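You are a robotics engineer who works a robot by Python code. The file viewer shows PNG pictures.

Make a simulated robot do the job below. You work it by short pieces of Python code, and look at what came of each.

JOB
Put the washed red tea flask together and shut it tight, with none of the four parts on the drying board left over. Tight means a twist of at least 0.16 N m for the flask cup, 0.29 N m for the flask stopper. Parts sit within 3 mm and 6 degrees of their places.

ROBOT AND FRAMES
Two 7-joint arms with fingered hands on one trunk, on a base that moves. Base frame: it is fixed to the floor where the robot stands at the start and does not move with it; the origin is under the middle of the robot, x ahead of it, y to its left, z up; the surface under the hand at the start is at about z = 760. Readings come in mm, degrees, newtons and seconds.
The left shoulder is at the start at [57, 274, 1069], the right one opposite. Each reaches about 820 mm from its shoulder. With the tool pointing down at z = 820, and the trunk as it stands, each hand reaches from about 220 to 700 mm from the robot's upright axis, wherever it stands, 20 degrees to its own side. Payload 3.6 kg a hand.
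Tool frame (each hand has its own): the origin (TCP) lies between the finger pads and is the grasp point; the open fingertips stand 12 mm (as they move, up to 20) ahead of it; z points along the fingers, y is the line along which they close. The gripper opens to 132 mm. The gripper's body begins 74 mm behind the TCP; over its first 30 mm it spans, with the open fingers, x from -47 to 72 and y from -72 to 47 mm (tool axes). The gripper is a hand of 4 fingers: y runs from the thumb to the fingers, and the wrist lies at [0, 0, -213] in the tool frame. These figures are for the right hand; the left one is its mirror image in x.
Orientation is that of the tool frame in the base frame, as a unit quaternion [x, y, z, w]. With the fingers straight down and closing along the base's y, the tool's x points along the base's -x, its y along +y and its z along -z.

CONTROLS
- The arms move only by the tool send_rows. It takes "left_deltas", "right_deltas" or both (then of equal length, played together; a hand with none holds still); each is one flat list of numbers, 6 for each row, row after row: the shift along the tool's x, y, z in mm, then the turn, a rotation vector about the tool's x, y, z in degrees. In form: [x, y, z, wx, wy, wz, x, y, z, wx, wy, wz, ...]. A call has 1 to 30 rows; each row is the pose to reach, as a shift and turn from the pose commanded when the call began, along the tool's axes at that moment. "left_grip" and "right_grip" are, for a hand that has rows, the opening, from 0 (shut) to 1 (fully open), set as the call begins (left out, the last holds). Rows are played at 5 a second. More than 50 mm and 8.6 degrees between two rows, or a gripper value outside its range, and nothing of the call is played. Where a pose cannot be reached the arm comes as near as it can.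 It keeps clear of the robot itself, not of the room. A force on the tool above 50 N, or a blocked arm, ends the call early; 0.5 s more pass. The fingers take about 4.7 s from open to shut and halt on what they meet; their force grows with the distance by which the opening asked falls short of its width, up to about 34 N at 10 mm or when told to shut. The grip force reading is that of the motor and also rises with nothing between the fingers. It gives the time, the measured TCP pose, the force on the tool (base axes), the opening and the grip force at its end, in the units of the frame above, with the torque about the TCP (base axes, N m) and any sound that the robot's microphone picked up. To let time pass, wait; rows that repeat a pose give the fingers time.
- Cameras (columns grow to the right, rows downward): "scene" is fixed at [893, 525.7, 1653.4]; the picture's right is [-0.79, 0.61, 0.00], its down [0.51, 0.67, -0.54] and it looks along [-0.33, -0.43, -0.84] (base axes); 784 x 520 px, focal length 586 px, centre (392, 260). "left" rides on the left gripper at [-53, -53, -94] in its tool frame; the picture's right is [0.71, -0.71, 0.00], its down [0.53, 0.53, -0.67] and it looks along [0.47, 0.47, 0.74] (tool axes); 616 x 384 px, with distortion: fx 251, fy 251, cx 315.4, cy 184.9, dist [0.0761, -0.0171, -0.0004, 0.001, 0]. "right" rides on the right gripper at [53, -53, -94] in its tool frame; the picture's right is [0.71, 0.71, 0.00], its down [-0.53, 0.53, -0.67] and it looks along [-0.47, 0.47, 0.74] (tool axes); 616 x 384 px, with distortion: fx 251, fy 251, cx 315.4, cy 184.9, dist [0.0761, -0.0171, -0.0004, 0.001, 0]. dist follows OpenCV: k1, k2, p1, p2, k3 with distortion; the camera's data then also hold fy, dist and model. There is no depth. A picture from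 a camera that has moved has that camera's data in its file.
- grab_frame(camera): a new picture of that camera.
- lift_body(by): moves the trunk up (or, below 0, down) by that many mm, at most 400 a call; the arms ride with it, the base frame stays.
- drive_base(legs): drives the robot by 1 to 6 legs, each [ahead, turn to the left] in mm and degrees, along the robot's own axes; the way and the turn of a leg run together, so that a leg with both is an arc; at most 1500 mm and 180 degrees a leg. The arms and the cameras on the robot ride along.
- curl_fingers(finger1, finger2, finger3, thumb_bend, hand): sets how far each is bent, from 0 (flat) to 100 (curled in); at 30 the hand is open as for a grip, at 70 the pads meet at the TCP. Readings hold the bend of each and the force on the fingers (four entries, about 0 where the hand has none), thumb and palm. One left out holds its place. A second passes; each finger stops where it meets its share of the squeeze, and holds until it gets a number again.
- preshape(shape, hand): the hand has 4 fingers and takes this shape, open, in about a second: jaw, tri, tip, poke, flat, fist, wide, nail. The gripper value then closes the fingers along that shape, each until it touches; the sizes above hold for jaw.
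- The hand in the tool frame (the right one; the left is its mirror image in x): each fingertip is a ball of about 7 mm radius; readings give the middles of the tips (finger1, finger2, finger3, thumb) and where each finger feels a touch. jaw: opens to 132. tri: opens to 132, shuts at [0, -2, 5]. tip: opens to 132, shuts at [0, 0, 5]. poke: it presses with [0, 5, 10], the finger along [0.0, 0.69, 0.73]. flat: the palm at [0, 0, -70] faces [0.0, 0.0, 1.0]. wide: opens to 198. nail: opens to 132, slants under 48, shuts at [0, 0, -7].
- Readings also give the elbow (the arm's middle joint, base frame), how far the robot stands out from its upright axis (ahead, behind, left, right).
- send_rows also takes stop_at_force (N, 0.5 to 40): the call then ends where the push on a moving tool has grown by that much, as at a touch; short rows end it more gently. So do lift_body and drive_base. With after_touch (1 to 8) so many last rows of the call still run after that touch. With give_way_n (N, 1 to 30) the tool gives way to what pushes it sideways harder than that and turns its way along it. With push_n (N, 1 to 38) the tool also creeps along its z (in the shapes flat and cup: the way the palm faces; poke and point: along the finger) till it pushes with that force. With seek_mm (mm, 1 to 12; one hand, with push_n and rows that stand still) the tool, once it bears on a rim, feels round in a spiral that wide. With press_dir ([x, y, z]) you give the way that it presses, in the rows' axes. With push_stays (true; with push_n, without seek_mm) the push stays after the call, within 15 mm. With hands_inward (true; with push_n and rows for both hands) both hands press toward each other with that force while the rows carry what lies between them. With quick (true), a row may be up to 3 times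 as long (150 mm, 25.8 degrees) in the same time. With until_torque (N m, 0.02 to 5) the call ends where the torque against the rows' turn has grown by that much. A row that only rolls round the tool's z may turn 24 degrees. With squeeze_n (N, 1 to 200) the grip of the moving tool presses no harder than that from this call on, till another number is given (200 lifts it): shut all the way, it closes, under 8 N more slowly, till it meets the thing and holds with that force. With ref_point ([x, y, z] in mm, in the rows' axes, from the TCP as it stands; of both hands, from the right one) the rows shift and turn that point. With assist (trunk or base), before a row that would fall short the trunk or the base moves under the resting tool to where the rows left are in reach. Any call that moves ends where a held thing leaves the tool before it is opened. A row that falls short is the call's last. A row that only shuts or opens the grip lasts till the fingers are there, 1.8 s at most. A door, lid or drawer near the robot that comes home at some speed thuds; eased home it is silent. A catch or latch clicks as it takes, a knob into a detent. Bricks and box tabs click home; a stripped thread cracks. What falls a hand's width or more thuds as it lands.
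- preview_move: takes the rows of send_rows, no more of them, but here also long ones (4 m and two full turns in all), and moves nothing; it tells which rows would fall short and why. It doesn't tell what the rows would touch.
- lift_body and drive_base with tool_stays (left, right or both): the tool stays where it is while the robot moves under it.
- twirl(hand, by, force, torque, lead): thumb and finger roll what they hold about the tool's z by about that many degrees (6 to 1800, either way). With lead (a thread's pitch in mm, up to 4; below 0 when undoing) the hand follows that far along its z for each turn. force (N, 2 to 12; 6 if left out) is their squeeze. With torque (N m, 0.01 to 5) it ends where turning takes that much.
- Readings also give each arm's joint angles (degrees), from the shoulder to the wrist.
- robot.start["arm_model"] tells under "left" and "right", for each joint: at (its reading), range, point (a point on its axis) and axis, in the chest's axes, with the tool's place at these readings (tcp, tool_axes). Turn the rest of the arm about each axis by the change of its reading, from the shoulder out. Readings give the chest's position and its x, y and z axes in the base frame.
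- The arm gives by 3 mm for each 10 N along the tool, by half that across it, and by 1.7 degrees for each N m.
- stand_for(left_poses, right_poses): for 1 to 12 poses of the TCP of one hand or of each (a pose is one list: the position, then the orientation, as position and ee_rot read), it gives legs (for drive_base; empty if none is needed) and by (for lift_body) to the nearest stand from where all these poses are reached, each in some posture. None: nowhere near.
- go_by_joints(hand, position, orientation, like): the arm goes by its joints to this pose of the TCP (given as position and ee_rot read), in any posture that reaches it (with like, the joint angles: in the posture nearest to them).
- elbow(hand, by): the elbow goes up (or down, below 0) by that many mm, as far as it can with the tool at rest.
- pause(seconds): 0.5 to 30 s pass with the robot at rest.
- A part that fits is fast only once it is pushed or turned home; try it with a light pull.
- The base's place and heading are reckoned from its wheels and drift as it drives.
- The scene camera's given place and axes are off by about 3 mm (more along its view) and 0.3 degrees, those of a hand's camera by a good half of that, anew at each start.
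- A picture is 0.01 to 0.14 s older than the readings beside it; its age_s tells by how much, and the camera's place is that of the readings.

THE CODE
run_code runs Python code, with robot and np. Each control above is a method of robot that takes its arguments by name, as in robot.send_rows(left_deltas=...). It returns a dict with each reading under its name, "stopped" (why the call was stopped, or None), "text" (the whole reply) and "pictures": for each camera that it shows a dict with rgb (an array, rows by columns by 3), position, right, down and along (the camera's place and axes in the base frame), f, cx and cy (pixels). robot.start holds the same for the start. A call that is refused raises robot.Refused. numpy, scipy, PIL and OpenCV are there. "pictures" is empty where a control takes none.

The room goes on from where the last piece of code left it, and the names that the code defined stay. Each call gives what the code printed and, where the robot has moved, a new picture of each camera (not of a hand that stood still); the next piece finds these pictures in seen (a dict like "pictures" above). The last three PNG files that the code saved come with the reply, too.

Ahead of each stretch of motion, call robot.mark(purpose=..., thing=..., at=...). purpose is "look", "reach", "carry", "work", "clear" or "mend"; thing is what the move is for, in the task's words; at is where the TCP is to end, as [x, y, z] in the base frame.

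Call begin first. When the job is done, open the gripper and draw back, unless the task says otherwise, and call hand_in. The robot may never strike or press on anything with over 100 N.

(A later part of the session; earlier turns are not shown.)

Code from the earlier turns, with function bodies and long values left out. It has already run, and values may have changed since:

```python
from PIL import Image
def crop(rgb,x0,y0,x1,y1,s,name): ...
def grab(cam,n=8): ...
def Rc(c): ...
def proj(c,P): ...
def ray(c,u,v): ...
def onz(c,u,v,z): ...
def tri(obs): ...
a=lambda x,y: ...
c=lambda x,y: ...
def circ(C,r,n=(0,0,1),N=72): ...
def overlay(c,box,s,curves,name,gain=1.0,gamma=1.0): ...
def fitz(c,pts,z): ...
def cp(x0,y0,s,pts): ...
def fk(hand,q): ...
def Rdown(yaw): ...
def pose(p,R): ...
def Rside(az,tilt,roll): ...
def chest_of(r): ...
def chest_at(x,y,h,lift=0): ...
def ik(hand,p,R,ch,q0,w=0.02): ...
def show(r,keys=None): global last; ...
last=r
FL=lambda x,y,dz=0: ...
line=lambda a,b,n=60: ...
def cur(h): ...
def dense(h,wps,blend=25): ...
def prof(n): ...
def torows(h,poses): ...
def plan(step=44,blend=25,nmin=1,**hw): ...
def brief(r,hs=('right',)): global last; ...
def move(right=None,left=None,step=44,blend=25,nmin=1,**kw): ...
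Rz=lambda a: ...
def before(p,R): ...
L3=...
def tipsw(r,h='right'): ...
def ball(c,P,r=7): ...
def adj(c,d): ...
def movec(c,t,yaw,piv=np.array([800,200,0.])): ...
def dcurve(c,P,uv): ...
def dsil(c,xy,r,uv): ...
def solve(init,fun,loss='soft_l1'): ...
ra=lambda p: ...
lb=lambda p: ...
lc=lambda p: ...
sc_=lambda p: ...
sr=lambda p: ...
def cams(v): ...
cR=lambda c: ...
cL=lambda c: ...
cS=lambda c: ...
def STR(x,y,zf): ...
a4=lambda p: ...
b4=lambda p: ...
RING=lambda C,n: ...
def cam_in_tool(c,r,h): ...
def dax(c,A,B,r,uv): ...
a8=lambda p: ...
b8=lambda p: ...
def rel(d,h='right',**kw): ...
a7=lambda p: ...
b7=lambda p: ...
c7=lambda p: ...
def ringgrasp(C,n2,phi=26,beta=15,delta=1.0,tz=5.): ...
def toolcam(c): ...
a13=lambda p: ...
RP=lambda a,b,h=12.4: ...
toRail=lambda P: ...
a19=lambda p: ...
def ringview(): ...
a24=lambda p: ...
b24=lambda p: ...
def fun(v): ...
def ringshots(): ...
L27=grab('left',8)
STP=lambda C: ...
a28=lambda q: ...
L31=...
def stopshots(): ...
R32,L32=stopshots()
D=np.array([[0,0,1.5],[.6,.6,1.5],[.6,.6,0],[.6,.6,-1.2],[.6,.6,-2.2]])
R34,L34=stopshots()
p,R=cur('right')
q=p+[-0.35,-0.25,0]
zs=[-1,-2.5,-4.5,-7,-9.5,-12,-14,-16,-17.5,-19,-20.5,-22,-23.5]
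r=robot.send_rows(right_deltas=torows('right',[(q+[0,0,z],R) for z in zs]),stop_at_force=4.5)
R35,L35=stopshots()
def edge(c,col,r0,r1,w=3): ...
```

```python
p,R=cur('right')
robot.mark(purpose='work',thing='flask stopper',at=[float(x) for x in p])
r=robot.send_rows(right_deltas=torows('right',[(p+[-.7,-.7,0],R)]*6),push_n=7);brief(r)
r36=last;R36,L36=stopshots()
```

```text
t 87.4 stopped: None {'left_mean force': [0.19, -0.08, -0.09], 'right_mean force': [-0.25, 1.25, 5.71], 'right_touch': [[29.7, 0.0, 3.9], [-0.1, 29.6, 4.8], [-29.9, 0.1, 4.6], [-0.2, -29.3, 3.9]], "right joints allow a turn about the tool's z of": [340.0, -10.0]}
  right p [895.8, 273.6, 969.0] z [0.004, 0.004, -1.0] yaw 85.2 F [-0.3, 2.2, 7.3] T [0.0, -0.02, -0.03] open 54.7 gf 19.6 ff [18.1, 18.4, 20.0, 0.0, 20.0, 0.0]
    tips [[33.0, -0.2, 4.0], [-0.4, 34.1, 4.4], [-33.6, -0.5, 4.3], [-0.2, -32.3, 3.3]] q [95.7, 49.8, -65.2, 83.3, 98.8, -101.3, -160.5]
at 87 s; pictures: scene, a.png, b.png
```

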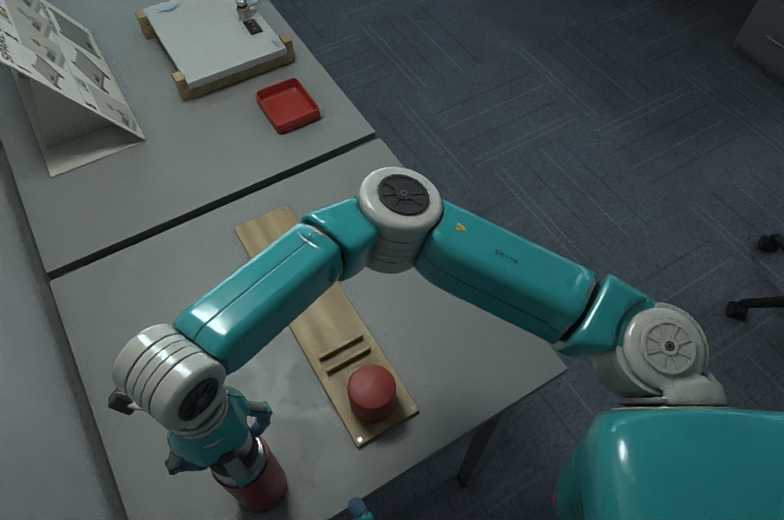

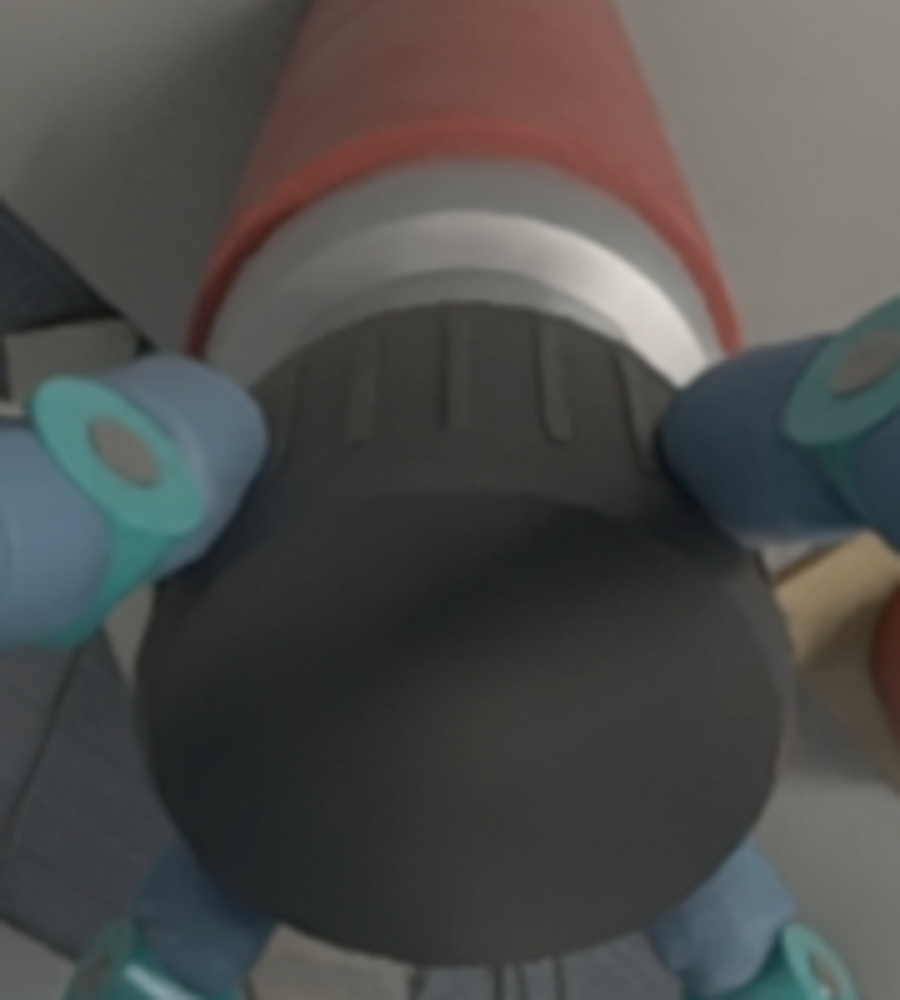

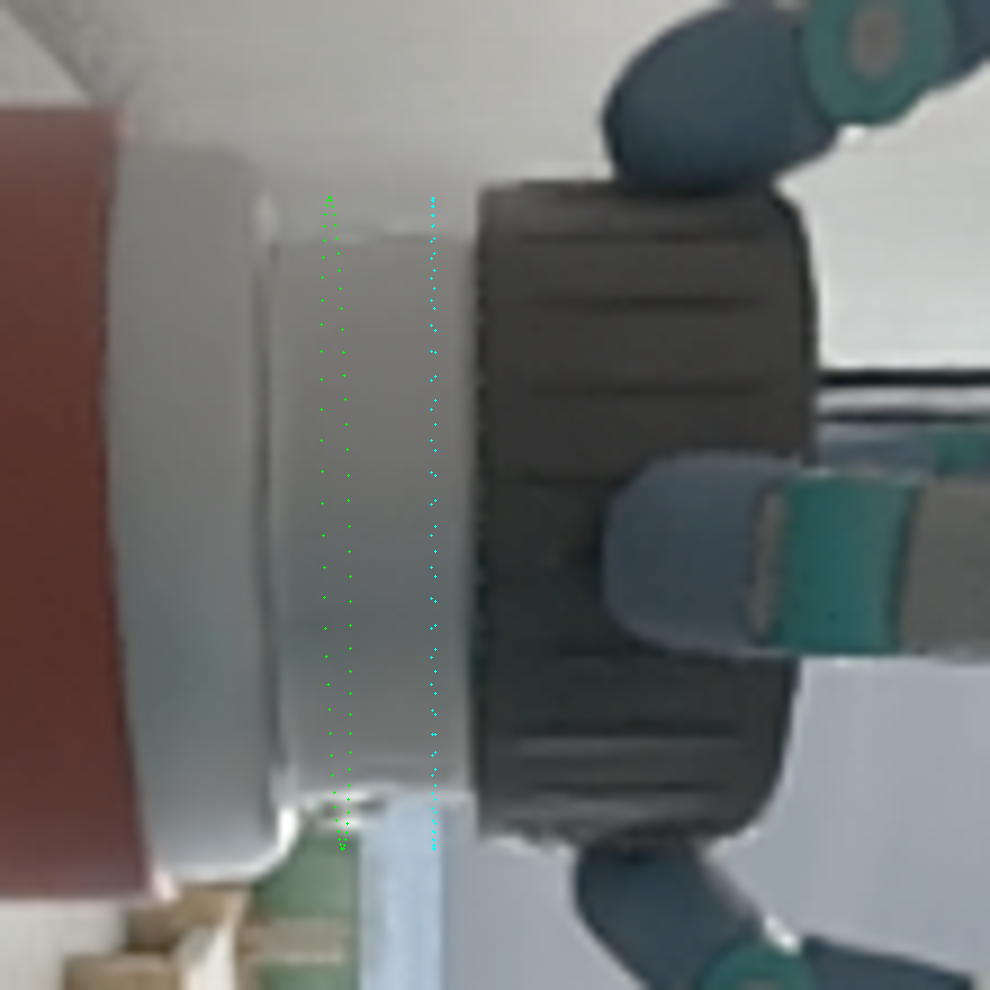

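```python
RLg=Rside(-82,0,-135);FLx=np.array([896,274.3,850.])
robot.mark(purpose='reach',thing='tea flask',at=[float(x) for x in FLx-5*RLg[:,2]])
W=[(FLx-115*RLg[:,2]+[0,0,8],RLg),(FLx-52*RLg[:,2],RLg)]
t=robot.preview_move(**plan(left=W+[(FLx-5*RLg[:,2],RLg)],step=36,blend=35))['text'];print(t)
if t.startswith('every'):
    r=move(left=W,step=36,blend=35);print(r['left_elbow'],r['right_force'],r['right_position'],r['chest position'])
    r37=last;L37=grab('left',8)
    overlay(L37,(100,0,530,260),3,[circ([896,274.3,z],35.35) for z in(815,850,885)]+[ball(L37,t) for t in tipsw(last,'left')],'a.png',gamma=.6)
```

```text
every row is in reach
left fingertips at the last pose, as now bent (base frame): [[947.0, 280.0, 798.0], [845.0, 266.0, 798.0], [845.0, 266.0, 901.0], [947.0, 280.0, 901.0]]
t 89.3 stopped: None {'right_touch': [[29.1, 0.3, 3.7], [0.2, 30.1, 4.8], [-29.8, -0.2, 4.4], [-0.3, -29.2, 4.2]], "left joints allow a turn about the tool's z of": [180.0, -60.0]}
  left p [887.8, 324.4, 848.5] z [0.146, -0.989, -0.001] yaw 98.3 F [-0.2, 0.7, 0.6] T [0.04, 0.01, -0.01] open 131.8 gf 0.1 ff [0.0, 0.0, 0.0, 0.1, 0.1, 0.0]
    tips [[-73.6, 0.4, 5.2], [0.0, 72.5, 4.6], [72.8, 0.6, 5.4], [-0.1, -72.4, 4.7]] q [46.5, 7.8, -64.0, 95.8, -35.7, -42.0, -62.2]
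[995.3, 787.7, 814.5] [-0.5, 2.2, 7.9] [895.8, 273.4, 969.0] [634.9, 745.3, 1042.4]
at 89 s; pictures: scene, left, a.png
```

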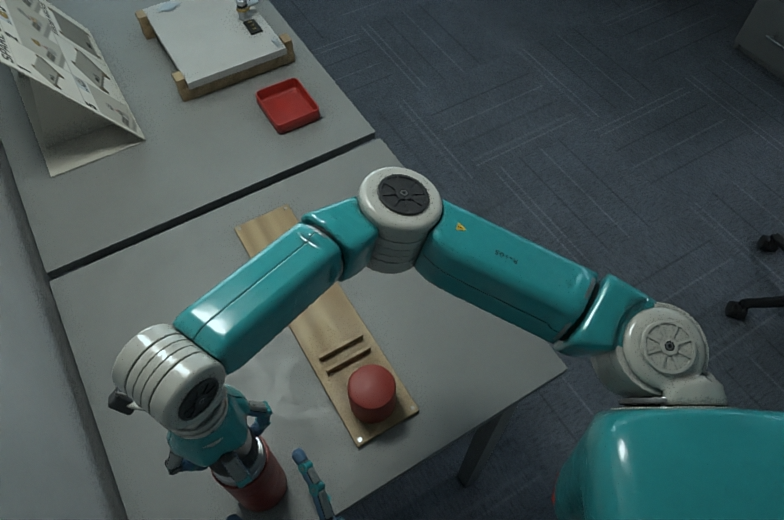

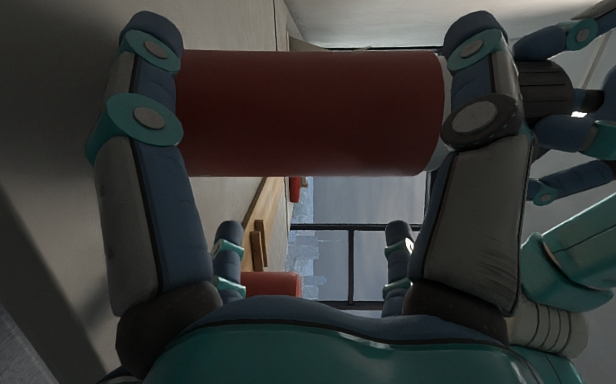

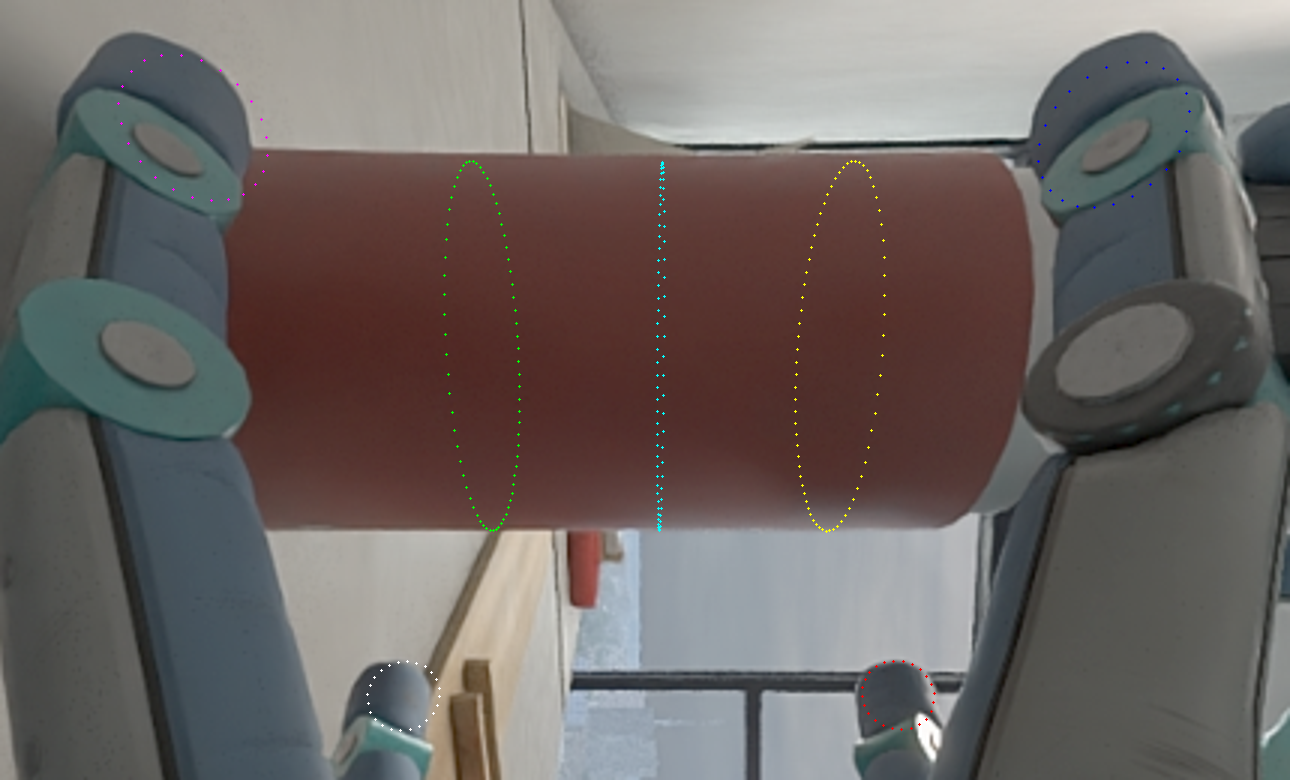

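```python
v_,_,res=solve(dict(C=[896,274],r=35.4),lambda v:[dsil(L37,v['C'],v['r'],cp(100,0,3,[(470,153),(850,155),(480,530),(830,530)])),dsil(L35,v['C'],v['r'],[(260,16.0),(240,105.0)]),[(v['r']-35.5)*4]]);print(v_,res.fun,cam_in_tool(L37,last,'left')[0])
p,R=cur('left');tgt=np.r_[v_['C'],849.]-5*RLg[:,2];print(tgt-p)
assert np.linalg.norm(v_['C']-[896,274.3])<4
r=move(left=[(tgt,RLg)],step=16,left_grip=122/132)
print(r['right_force'],r['right_torque'])
assert r['stopped'] is None and max(r['left_finger forces'])<1
r=robot.send_rows(left_deltas=[0]*6*4,left_grip=0,squeeze_n=18);brief(r,['left','right'])
r38=last
```

```text
{'C': array([897.06, 275.46]), 'r': np.float64(35.52203149333007)} [ 0.24 -0.15  0.07 -0.16  0.06  0.35  0.09] [-54.29 -52.34 -92.98]
[  8.56 -43.99   0.5 ]
t 90.8 stopped: None {'right_touch': [[29.4, 0.6, 3.4], [0.0, 29.6, 4.3], [-29.9, -0.7, 4.4], [-0.6, -28.9, 4.0]], "left joints allow a turn about the tool's z of": [180.0, -50.0]}
  left p [897.7, 279.7, 851.1] z [0.135, -0.991, -0.003] yaw 97.6 F [0.4, -0.1, 0.0] T [-0.01, 0.02, 0.0] open 120.8 gf 0.0 ff [0.1, 0.0, 0.1, 0.0, 0.1, 0.1]
    tips [[-68.1, 0.3, 4.9], [-0.2, 68.0, 5.6], [68.4, -0.2, 5.7], [1.2, -67.9, 5.0]] q [51.2, 3.1, -61.4, 84.0, -36.0, -36.1, -59.2]
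[-0.6, 2.4, 7.9] [-0.01, 0.0, 0.0]
t 93.7 stopped: None {'left_mean force': [-0.59, -0.33, -0.09], 'left_touch': [[-49.9, 2.8, 5.6], [-3.3, 57.0, 5.5], [56.9, -2.9, 4.9], [2.9, -49.4, 6.0]], 'right_mean force': [0.15, 1.83, 7.61], 'right_touch': [[29.3, -0.6, 4.7], [-0.5, 30.3, 5.1], [-29.6, 0.8, 4.0], [-0.8, -29.0, 3.7]], "left joints allow a turn about the tool's z of": [180.0, -50.0]}
  left p [897.6, 279.8, 850.7] z [0.137, -0.991, -0.001] yaw 97.9 F [-0.5, -0.1, -0.1] T [-0.04, -0.09, 0.06] open 99.4 gf 17.8 ff [16.4, 15.9, 16.6, 0.0, 15.0, 0.1]
    tips [[-51.4, 0.0, 5.1], [0.3, 59.1, 5.4], [59.0, 0.3, 6.5], [-0.7, -51.4, 5.8]] q [51.1, 3.1, -61.5, 84.0, -36.1, -36.3, -59.2]
  right p [896.3, 272.9, 967.1] z [0.006, 0.003, -1.0] yaw 85.1 F [0.0, 1.9, 6.6] T [-0.03, -0.01, -0.06] open 54.7 gf 20.4 ff [18.2, 17.9, 19.8, 0.0, 20.0, 0.1]
    tips [[33.0, -0.2, 4.0], [-0.4, 34.1, 4.4], [-33.6, -0.5, 4.3], [-0.2, -32.3, 3.3]] q [95.7, 49.7, -65.2, 83.2, 98.8, -101.3, -160.4]
at 94 s; pictures: scene, left
```

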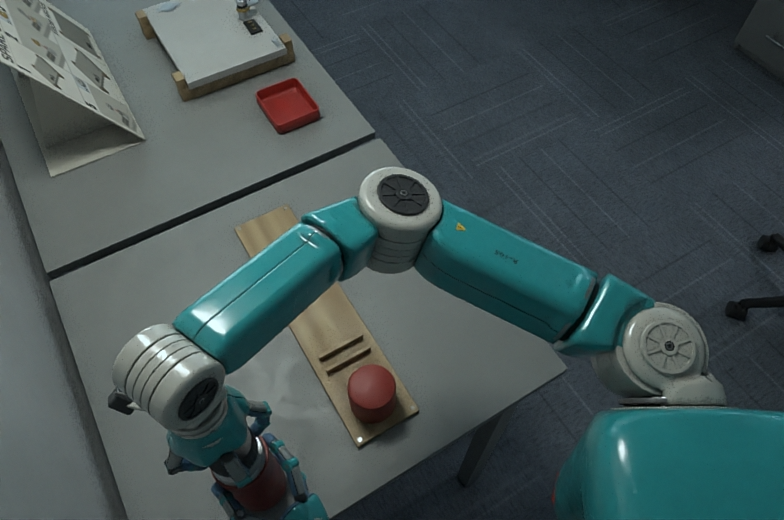

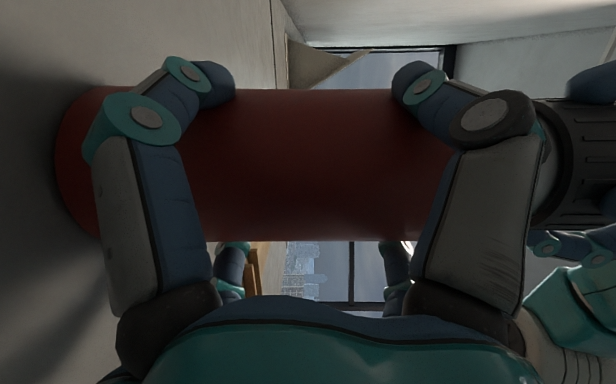

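```python
L38=grab('left',8);R38=grab('right',8)
robot.mark(purpose='work',thing='flask stopper',at=[896,273.5,964])
def turn(angs,**kw):
    r=robot.send_rows(right_deltas=[float(x) for a in angs for x in(0,0,0,0,0,a)],**kw);brief(r)
    print('  left F',r['left_force'],'T',r['left_torque'],r['left_finger forces']);return r
r=turn(np.cumsum([5,10]+[13]*8+[10,6]),push_n=6,until_torque=0.2,ref_point=[0,0.6,0])
r39=last;L39=grab('left',8);R39=grab('right',8)
def side(cs,box,s,name,gamma=.5):
    x0,y0,x1,y1=box;im=np.concatenate([c['rgb'][y0:y1,x0:x1] for c in cs],1)
    Image.fromarray(((im/255.)**gamma*255).astype(np.uint8)).resize((im.shape[1]*s,im.shape[0]*s),Image.BICUBIC).save(name)
side([L38,L39],(516,70,616,260),5,'a.png');side([R38,R39],(245,0,395,150),4,'b.png',.7)
```

```text
t 96.6 stopped: None {'left_touch': [[-50.6, 2.5, 6.3], [-3.6, 56.9, 4.8], [57.1, -3.3, 5.2], [3.0, -50.1, 5.5]], 'right_touch': [[30.4, 0.1, 3.5], [0.8, 29.6, 5.1], [-30.1, -0.3, 3.7], [-0.4, -28.9, 3.9]], "right joints allow a turn about the tool's z of": [200.0, -140.0]}
  right p [895.0, 273.1, 966.2] z [0.003, 0.005, -1.0] yaw -49.7 F [1.2, 1.5, 5.0] T [-0.01, 0.07, 0.03] open 54.9 gf 19.9 ff [19.1, 18.4, 18.9, 0.0, 19.1, 0.0]
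    tips [[33.0, -0.2, 4.0], [-0.4, 34.1, 4.4], [-33.6, -0.5, 4.3], [-0.2, -32.3, 3.3]] q [96.4, 50.4, -66.8, 83.7, 99.8, -100.2, -25.6]
  left F [-0.8, -1.7, 0.1] T [-0.04, -0.04, -0.01] [17.3, 16.5, 15.8, 0.1, 14.7, 0.0]
at 97 s; pictures: scene, right, a.png, b.png
```

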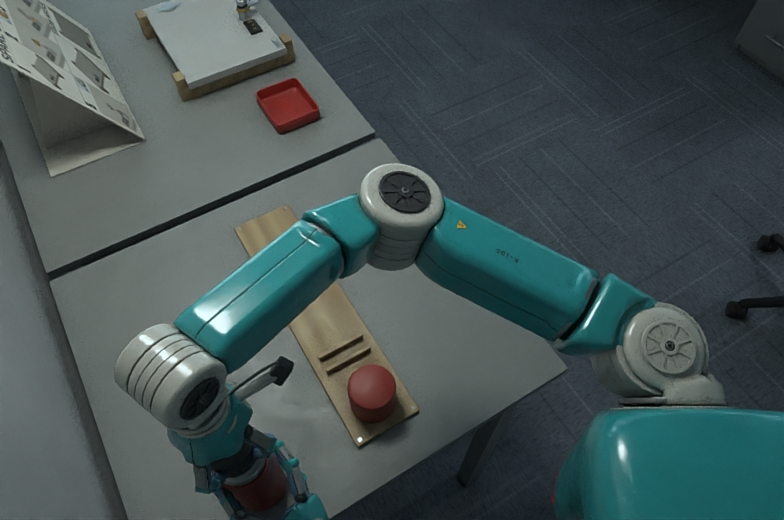

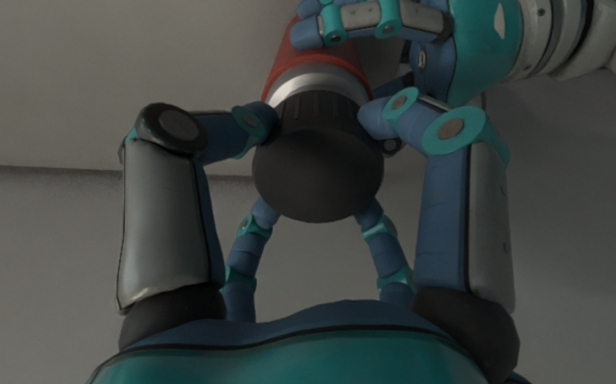

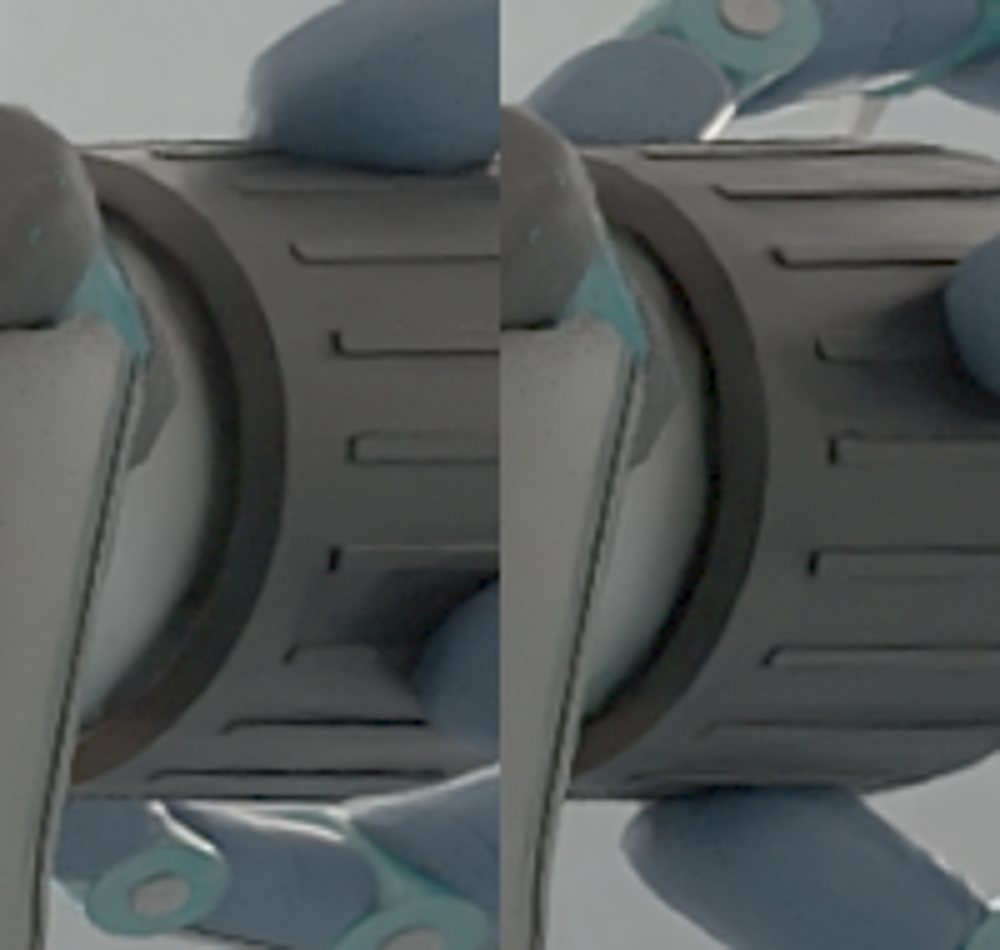

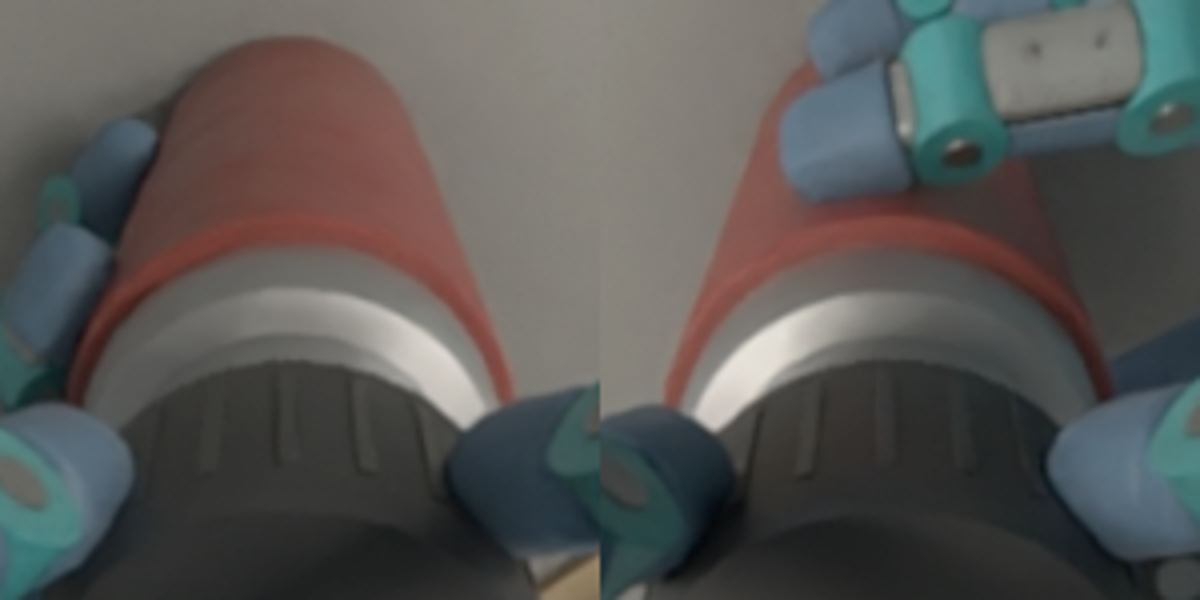

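```python
r=turn(np.cumsum([6,11]+[13]*12+[11,6]),push_n=6,until_torque=0.2,ref_point=[0,0.6,0])
r40=last;L40=grab('left',8);R40=grab('right',8)
side([L39,L40],(516,70,616,260),5,'a.png');side([R39,R40],(245,0,395,150),4,'b.png',.7)
```

```text
t 100.3 stopped: None {'left_touch': [[-50.2, 1.2, 6.0], [-3.5, 56.8, 4.7], [57.4, -3.0, 4.8], [3.3, -50.3, 6.6]], 'right_touch': [[28.9, -0.3, 4.1], [1.0, 30.2, 5.2], [-29.9, -0.4, 3.8], [-0.6, -29.0, 4.1]], "right joints allow a turn about the tool's z of": [10.0, -330.0]}
  right p [896.6, 274.6, 964.2] z [0.003, -0.002, -1.0] yaw 120.3 F [0.8, 0.6, 5.6] T [0.04, -0.03, 0.06] open 55.0 gf 19.0 ff [18.6, 17.7, 19.0, 0.0, 20.0, 0.0]
    tips [[33.0, -0.2, 4.0], [-0.4, 34.1, 4.4], [-33.6, -0.5, 4.3], [-0.2, -32.3, 3.3]] q [98.9, 51.1, -71.4, 84.0, 102.1, -97.4, 164.1]
  left F [0.2, -2.1, 0.5] T [-0.04, 0.02, 0.01] [17.9, 17.2, 16.1, 0.0, 14.7, 0.1]
at 100 s; pictures: scene, right, a.png, b.png
```

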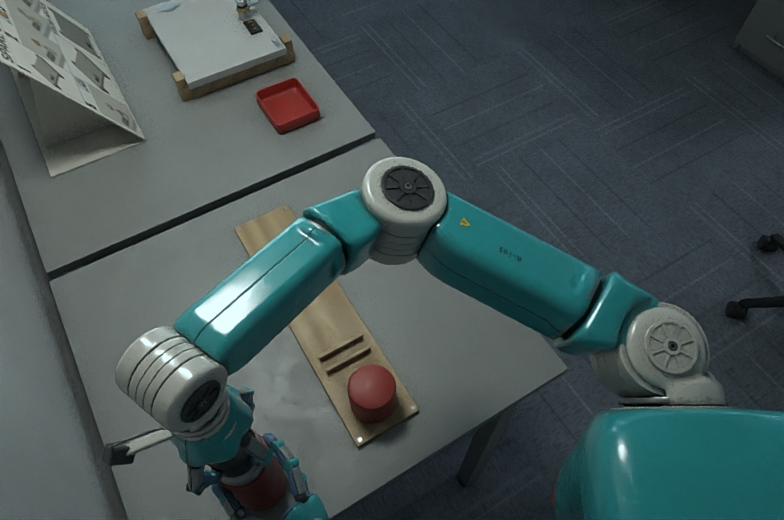

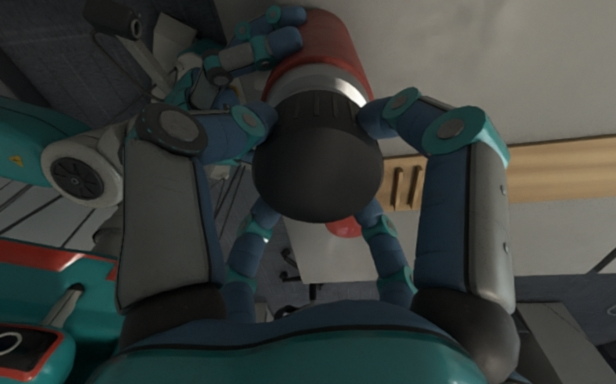

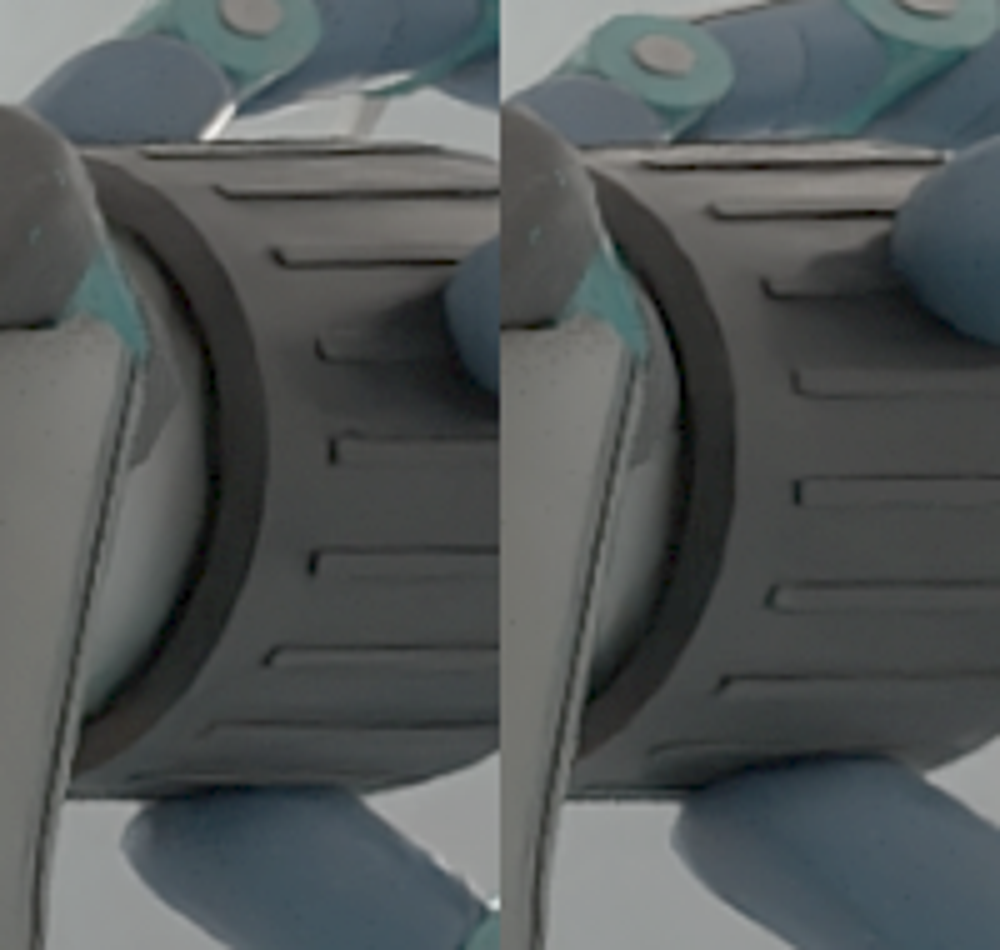

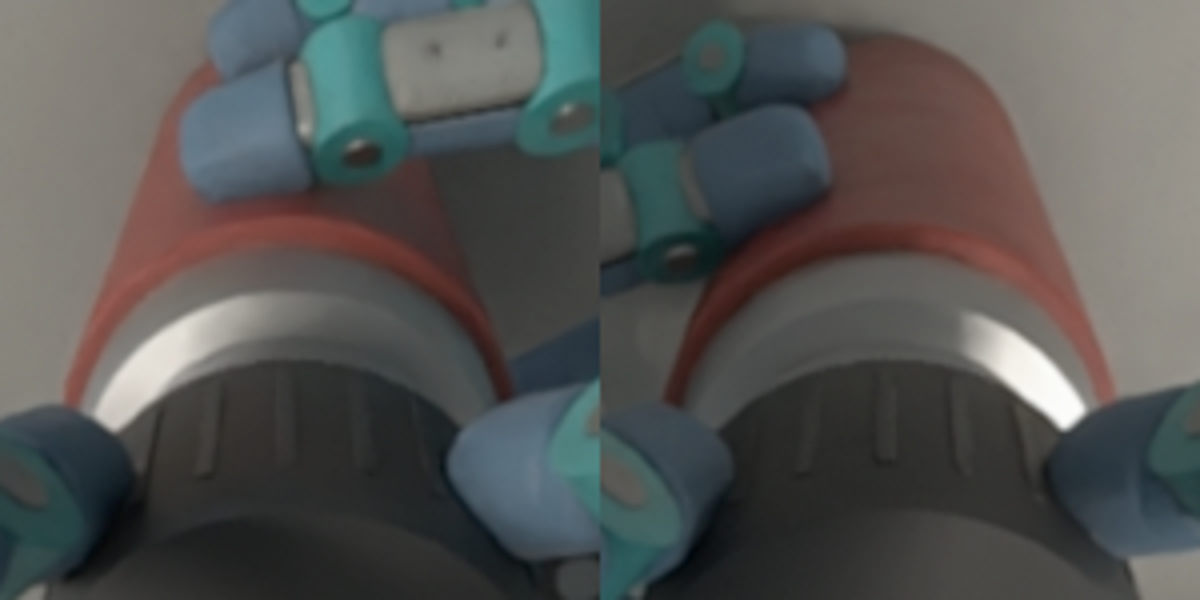

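```python
def regrip(back,opening,sq=20):
    n=int(np.ceil((back-24)/23.5));angs=[0,0,0]+list(np.cumsum([12]+[(back-24)/n]*n+[12]))
    r=robot.send_rows(right_deltas=[float(x) for a in angs for x in(0,0,-1.5,0,0,-a)],right_grip=opening/132);brief(r)
    assert r['stopped'] is None and max(r['right_finger forces'])<1
    r=robot.send_rows(right_deltas=[0.]*12,right_grip=0,squeeze_n=sq);brief(r)
    t=np.array(r['right_fingertips']);return [float((t[0,0]+t[2,0])/2),float((t[1,1]+t[3,1])/2),0.]
ref=regrip(322,70);print(ref)
assert last['right_grip_force']>10
r=turn(np.cumsum([6,11]+[14.4]*20+[11,6]),push_n=6,until_torque=0.18,ref_point=ref)
r41=last;L41=grab('left',8);R41=grab('right',8)
side([L40,L41],(516,70,616,260),5,'a.png');side([R40,R41],(245,0,395,150),4,'b.png',.7)
```

```text
t 104.4 stopped: None {'left_touch': [[-49.7, 1.9, 5.5], [-2.1, 56.3, 5.4], [56.6, -3.1, 5.2], [2.9, -49.9, 6.0]], "right joints allow a turn about the tool's z of": [330.0, -10.0]}
  right p [897.4, 273.0, 962.6] z [-0.0, -0.003, -1.0] yaw 82.1 F [0.2, -0.1, 0.1] T [0.0, 0.0, -0.02] open 69.7 gf 0.1 ff [0.0, 0.0, 0.0, 0.1, 0.1, 0.1]
    tips [[40.9, 0.4, 5.1], [-0.7, 41.3, 4.6], [-42.6, -0.4, 4.6], [0.4, -42.3, 5.8]] q [93.8, 48.9, -62.4, 83.8, 96.5, -103.0, -156.7]
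t 106.8 stopped: None {'left_mean force': [-0.33, -0.29, 1.73], 'left_touch': [[-50.4, 2.7, 5.9], [-2.1, 57.7, 5.2], [56.7, -3.1, 4.6], [3.3, -50.5, 5.7]], 'right_mean force': [0.24, 0.05, 0.03], 'right_touch': [[28.5, 0.3, 4.3], [0.1, 30.6, 4.3], [-29.3, 0.5, 5.1], [0.3, -27.6, 5.0]], "right joints allow a turn about the tool's z of": [330.0, -10.0]}
  right p [897.2, 272.6, 962.4] z [-0.002, -0.001, -1.0] yaw 82.0 F [0.8, -0.4, -0.6] T [-0.01, -0.02, -0.01] open 52.1 gf 19.8 ff [17.3, 18.3, 17.6, 0.0, 20.3, 0.0]
    tips [[32.4, 0.0, 4.9], [0.0, 33.6, 4.4], [-34.4, -0.1, 4.7], [-0.7, -30.0, 4.8]] q [93.8, 48.9, -62.3, 83.7, 96.6, -103.1, -156.7]
[-1.0, 1.8000000000000007, 0.0]
t 112.1 stopped: None {'left_touch': [[-48.9, 2.2, 5.7], [-1.6, 56.7, 4.5], [56.9, -3.5, 3.8], [2.9, -49.8, 6.7]], 'right_touch': [[29.1, 0.0, 5.4], [0.2, 30.7, 4.8], [-30.0, 0.2, 4.9], [-0.1, -28.3, 5.0]], "right joints allow a turn about the tool's z of": [10.0, -330.0]}
  right p [896.8, 274.8, 957.4] z [0.005, -0.003, -1.0] yaw 119.8 F [0.8, -2.2, 6.3] T [0.02, 0.02, 0.08] open 52.7 gf 19.9 ff [19.5, 20.4, 18.8, 0.0, 21.0, 0.1]
    tips [[32.4, 0.0, 4.9], [0.0, 33.6, 4.4], [-34.4, -0.1, 4.7], [-0.7, -30.0, 4.8]] q [94.8, 49.6, -65.2, 84.3, 97.8, -100.8, 165.6]
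  left F [-1.0, 1.4, 1.7] T [-0.03, -0.02, -0.03] [17.9, 17.8, 14.5, 0.0, 14.0, 0.0]
at 112 s; pictures: scene, right, a.png, b.png
```

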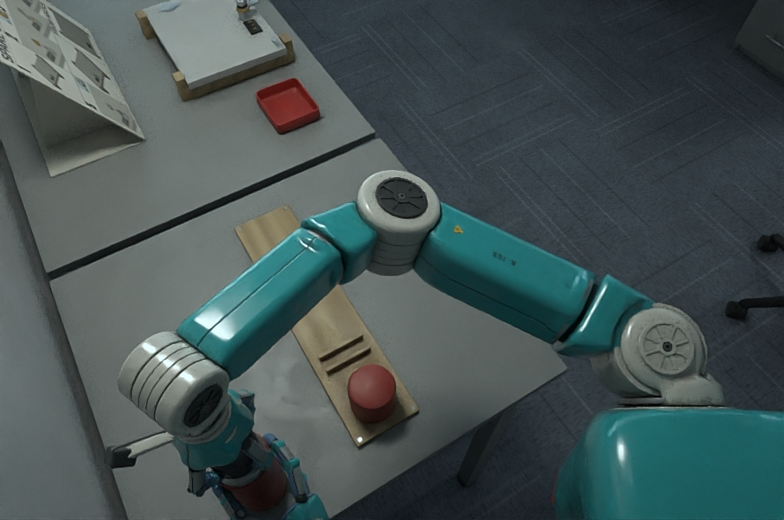

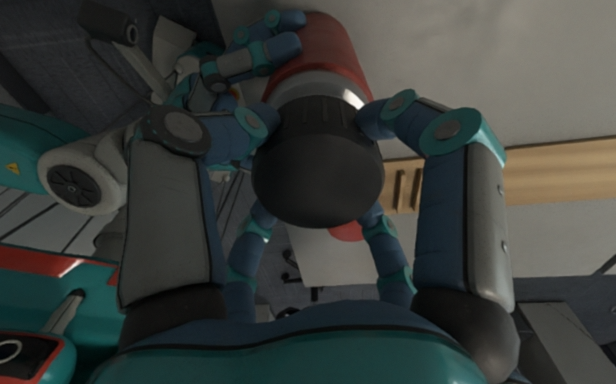

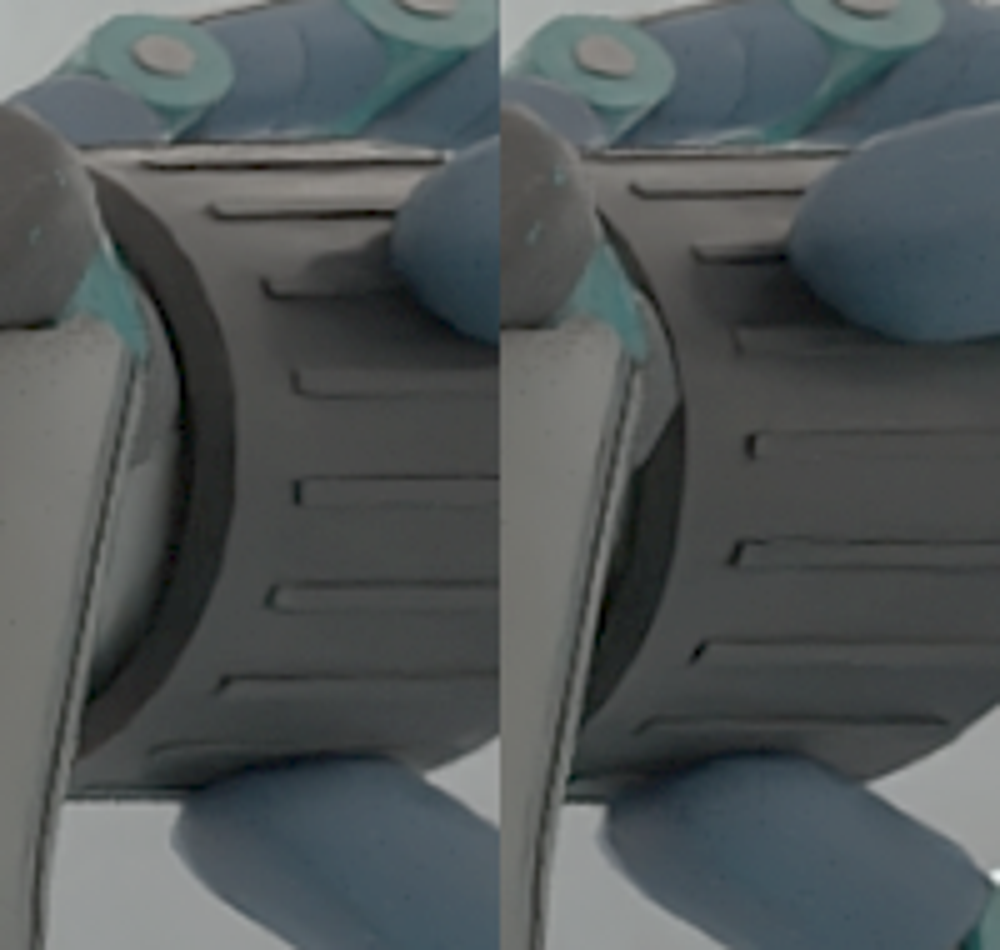

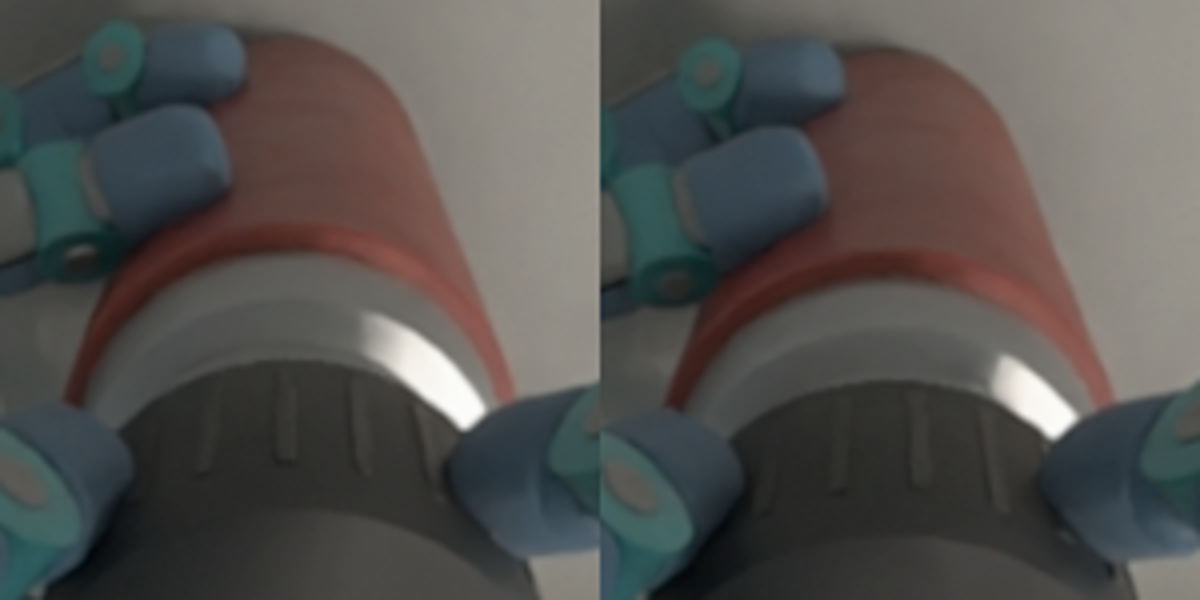

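```python
def regrip(back,opening,up=3.5,sq=20):
    n=int(np.ceil((back-24)/23.5));angs=[0,0,0]+list(np.cumsum([12]+[(back-24)/n]*n+[12]));ups=[1.5,2,up]+[up]*(n+2)
    r=robot.send_rows(right_deltas=[float(x) for a,u in zip(angs,ups) for x in(0,0,-u,0,0,-a)],right_grip=opening/132);brief(r)
    assert r['stopped'] is None and max(r['right_finger forces'])<1
    r=robot.send_rows(right_deltas=[0.]*6,right_grip=0,squeeze_n=sq);brief(r)
    t=np.array(r['right_fingertips']);return [float((t[0,0]+t[2,0])/2*.8),float((t[1,1]+t[3,1])/2*.8),0.]
ref=regrip(322,70,up=4.5);print(ref)
assert last['right_grip_force']>10
r=turn(np.cumsum([6,11]+[12]*24+[11,6]),push_n=6,until_torque=0.18,ref_point=ref)
r42=last;L42=grab('left',8);R42=grab('right',8)
side([L41,L42],(516,70,616,260),5,'a.png');side([R41,R42],(245,0,395,150),4,'b.png',.7)
```

```text
t 116.2 stopped: None {'left_touch': [[-48.6, 2.4, 5.7], [-2.4, 57.7, 3.9], [57.4, -2.9, 3.9], [2.2, -50.4, 5.9]], "right joints allow a turn about the tool's z of": [330.0, -10.0]}
  right p [897.9, 273.5, 959.4] z [0.002, 0.001, -1.0] yaw 82.3 F [0.3, -0.5, 0.4] T [0.0, -0.01, 0.03] open 70.0 gf 0.0 ff [0.0, 0.0, 0.0, 0.0, 0.0, 0.0]
    tips [[41.7, 0.0, 4.9], [-0.8, 42.4, 4.4], [-43.1, -0.3, 5.0], [0.1, -40.9, 5.0]] q [92.7, 48.6, -61.8, 83.8, 95.9, -103.0, -156.8]
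t 117.7 stopped: None {'left_mean force': [0.14, 0.15, 1.34], 'left_touch': [[-49.2, 2.1, 6.6], [-1.5, 56.7, 4.0], [57.2, -3.0, 3.7], [2.8, -50.2, 6.4]], 'right_mean force': [-0.13, 0.21, -0.03], 'right_touch': [[29.3, -0.3, 5.6], [0.0, 31.0, 5.1], [-29.5, 0.8, 5.2], [0.0, -29.0, 4.4]], "right joints allow a turn about the tool's z of": [330.0, -10.0]}
  right p [897.5, 273.3, 959.2] z [0.0, 0.003, -1.0] yaw 82.0 F [-0.1, 0.0, -0.9] T [0.01, 0.02, -0.04] open 54.6 gf 20.5 ff [17.0, 17.7, 16.4, 0.0, 17.9, 0.0]
    tips [[32.9, 0.2, 5.1], [-0.1, 34.2, 5.0], [-33.2, 0.3, 5.2], [0.2, -31.5, 4.6]] q [92.7, 48.6, -61.8, 83.9, 95.9, -103.0, -156.5]
[-0.12000000000000172, 1.0800000000000012, 0.0]
t 123.3 stopped: stopped in row 26 (right hand): the torque grew by the amount asked; the commanded pose is now the measured one {'left_touch': [[-48.6, 1.4, 5.2], [-1.8, 57.5, 4.0], [57.6, -2.9, 3.8], [3.2, -49.0, 6.0]], 'right_touch': [[29.8, -0.8, 5.3], [-0.7, 30.8, 5.0], [-30.0, -0.5, 4.1], [-0.3, -29.3, 4.7]], "right joints allow a turn about the tool's z of": [50.0, -290.0], 'stopped in row 26 (right hand)': 'the torque grew by the amount asked; the commanded pose is now the measured one'}
  right p [896.8, 275.7, 955.0] z [0.004, -0.001, -1.0] yaw 163.1 F [0.4, -0.4, 1.6] T [-0.01, 0.01, -0.23] open 54.9 gf 20.9 ff [19.2, 18.7, 18.8, 0.0, 19.5, 0.1]
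    tips [[32.9, 0.2, 5.1], [-0.1, 34.2, 5.0], [-32.8, -0.1, 4.4], [-0.1, -31.7, 5.0]] q [92.5, 48.9, -62.1, 84.8, 95.9, -102.3, 122.8]
  left F [-0.9, -0.5, 0.4] T [-0.06, -0.01, 0.26] [19.6, 19.8, 16.1, 0.0, 15.9, 0.0]
at 123 s; pictures: scene, right, a.png, b.png
```

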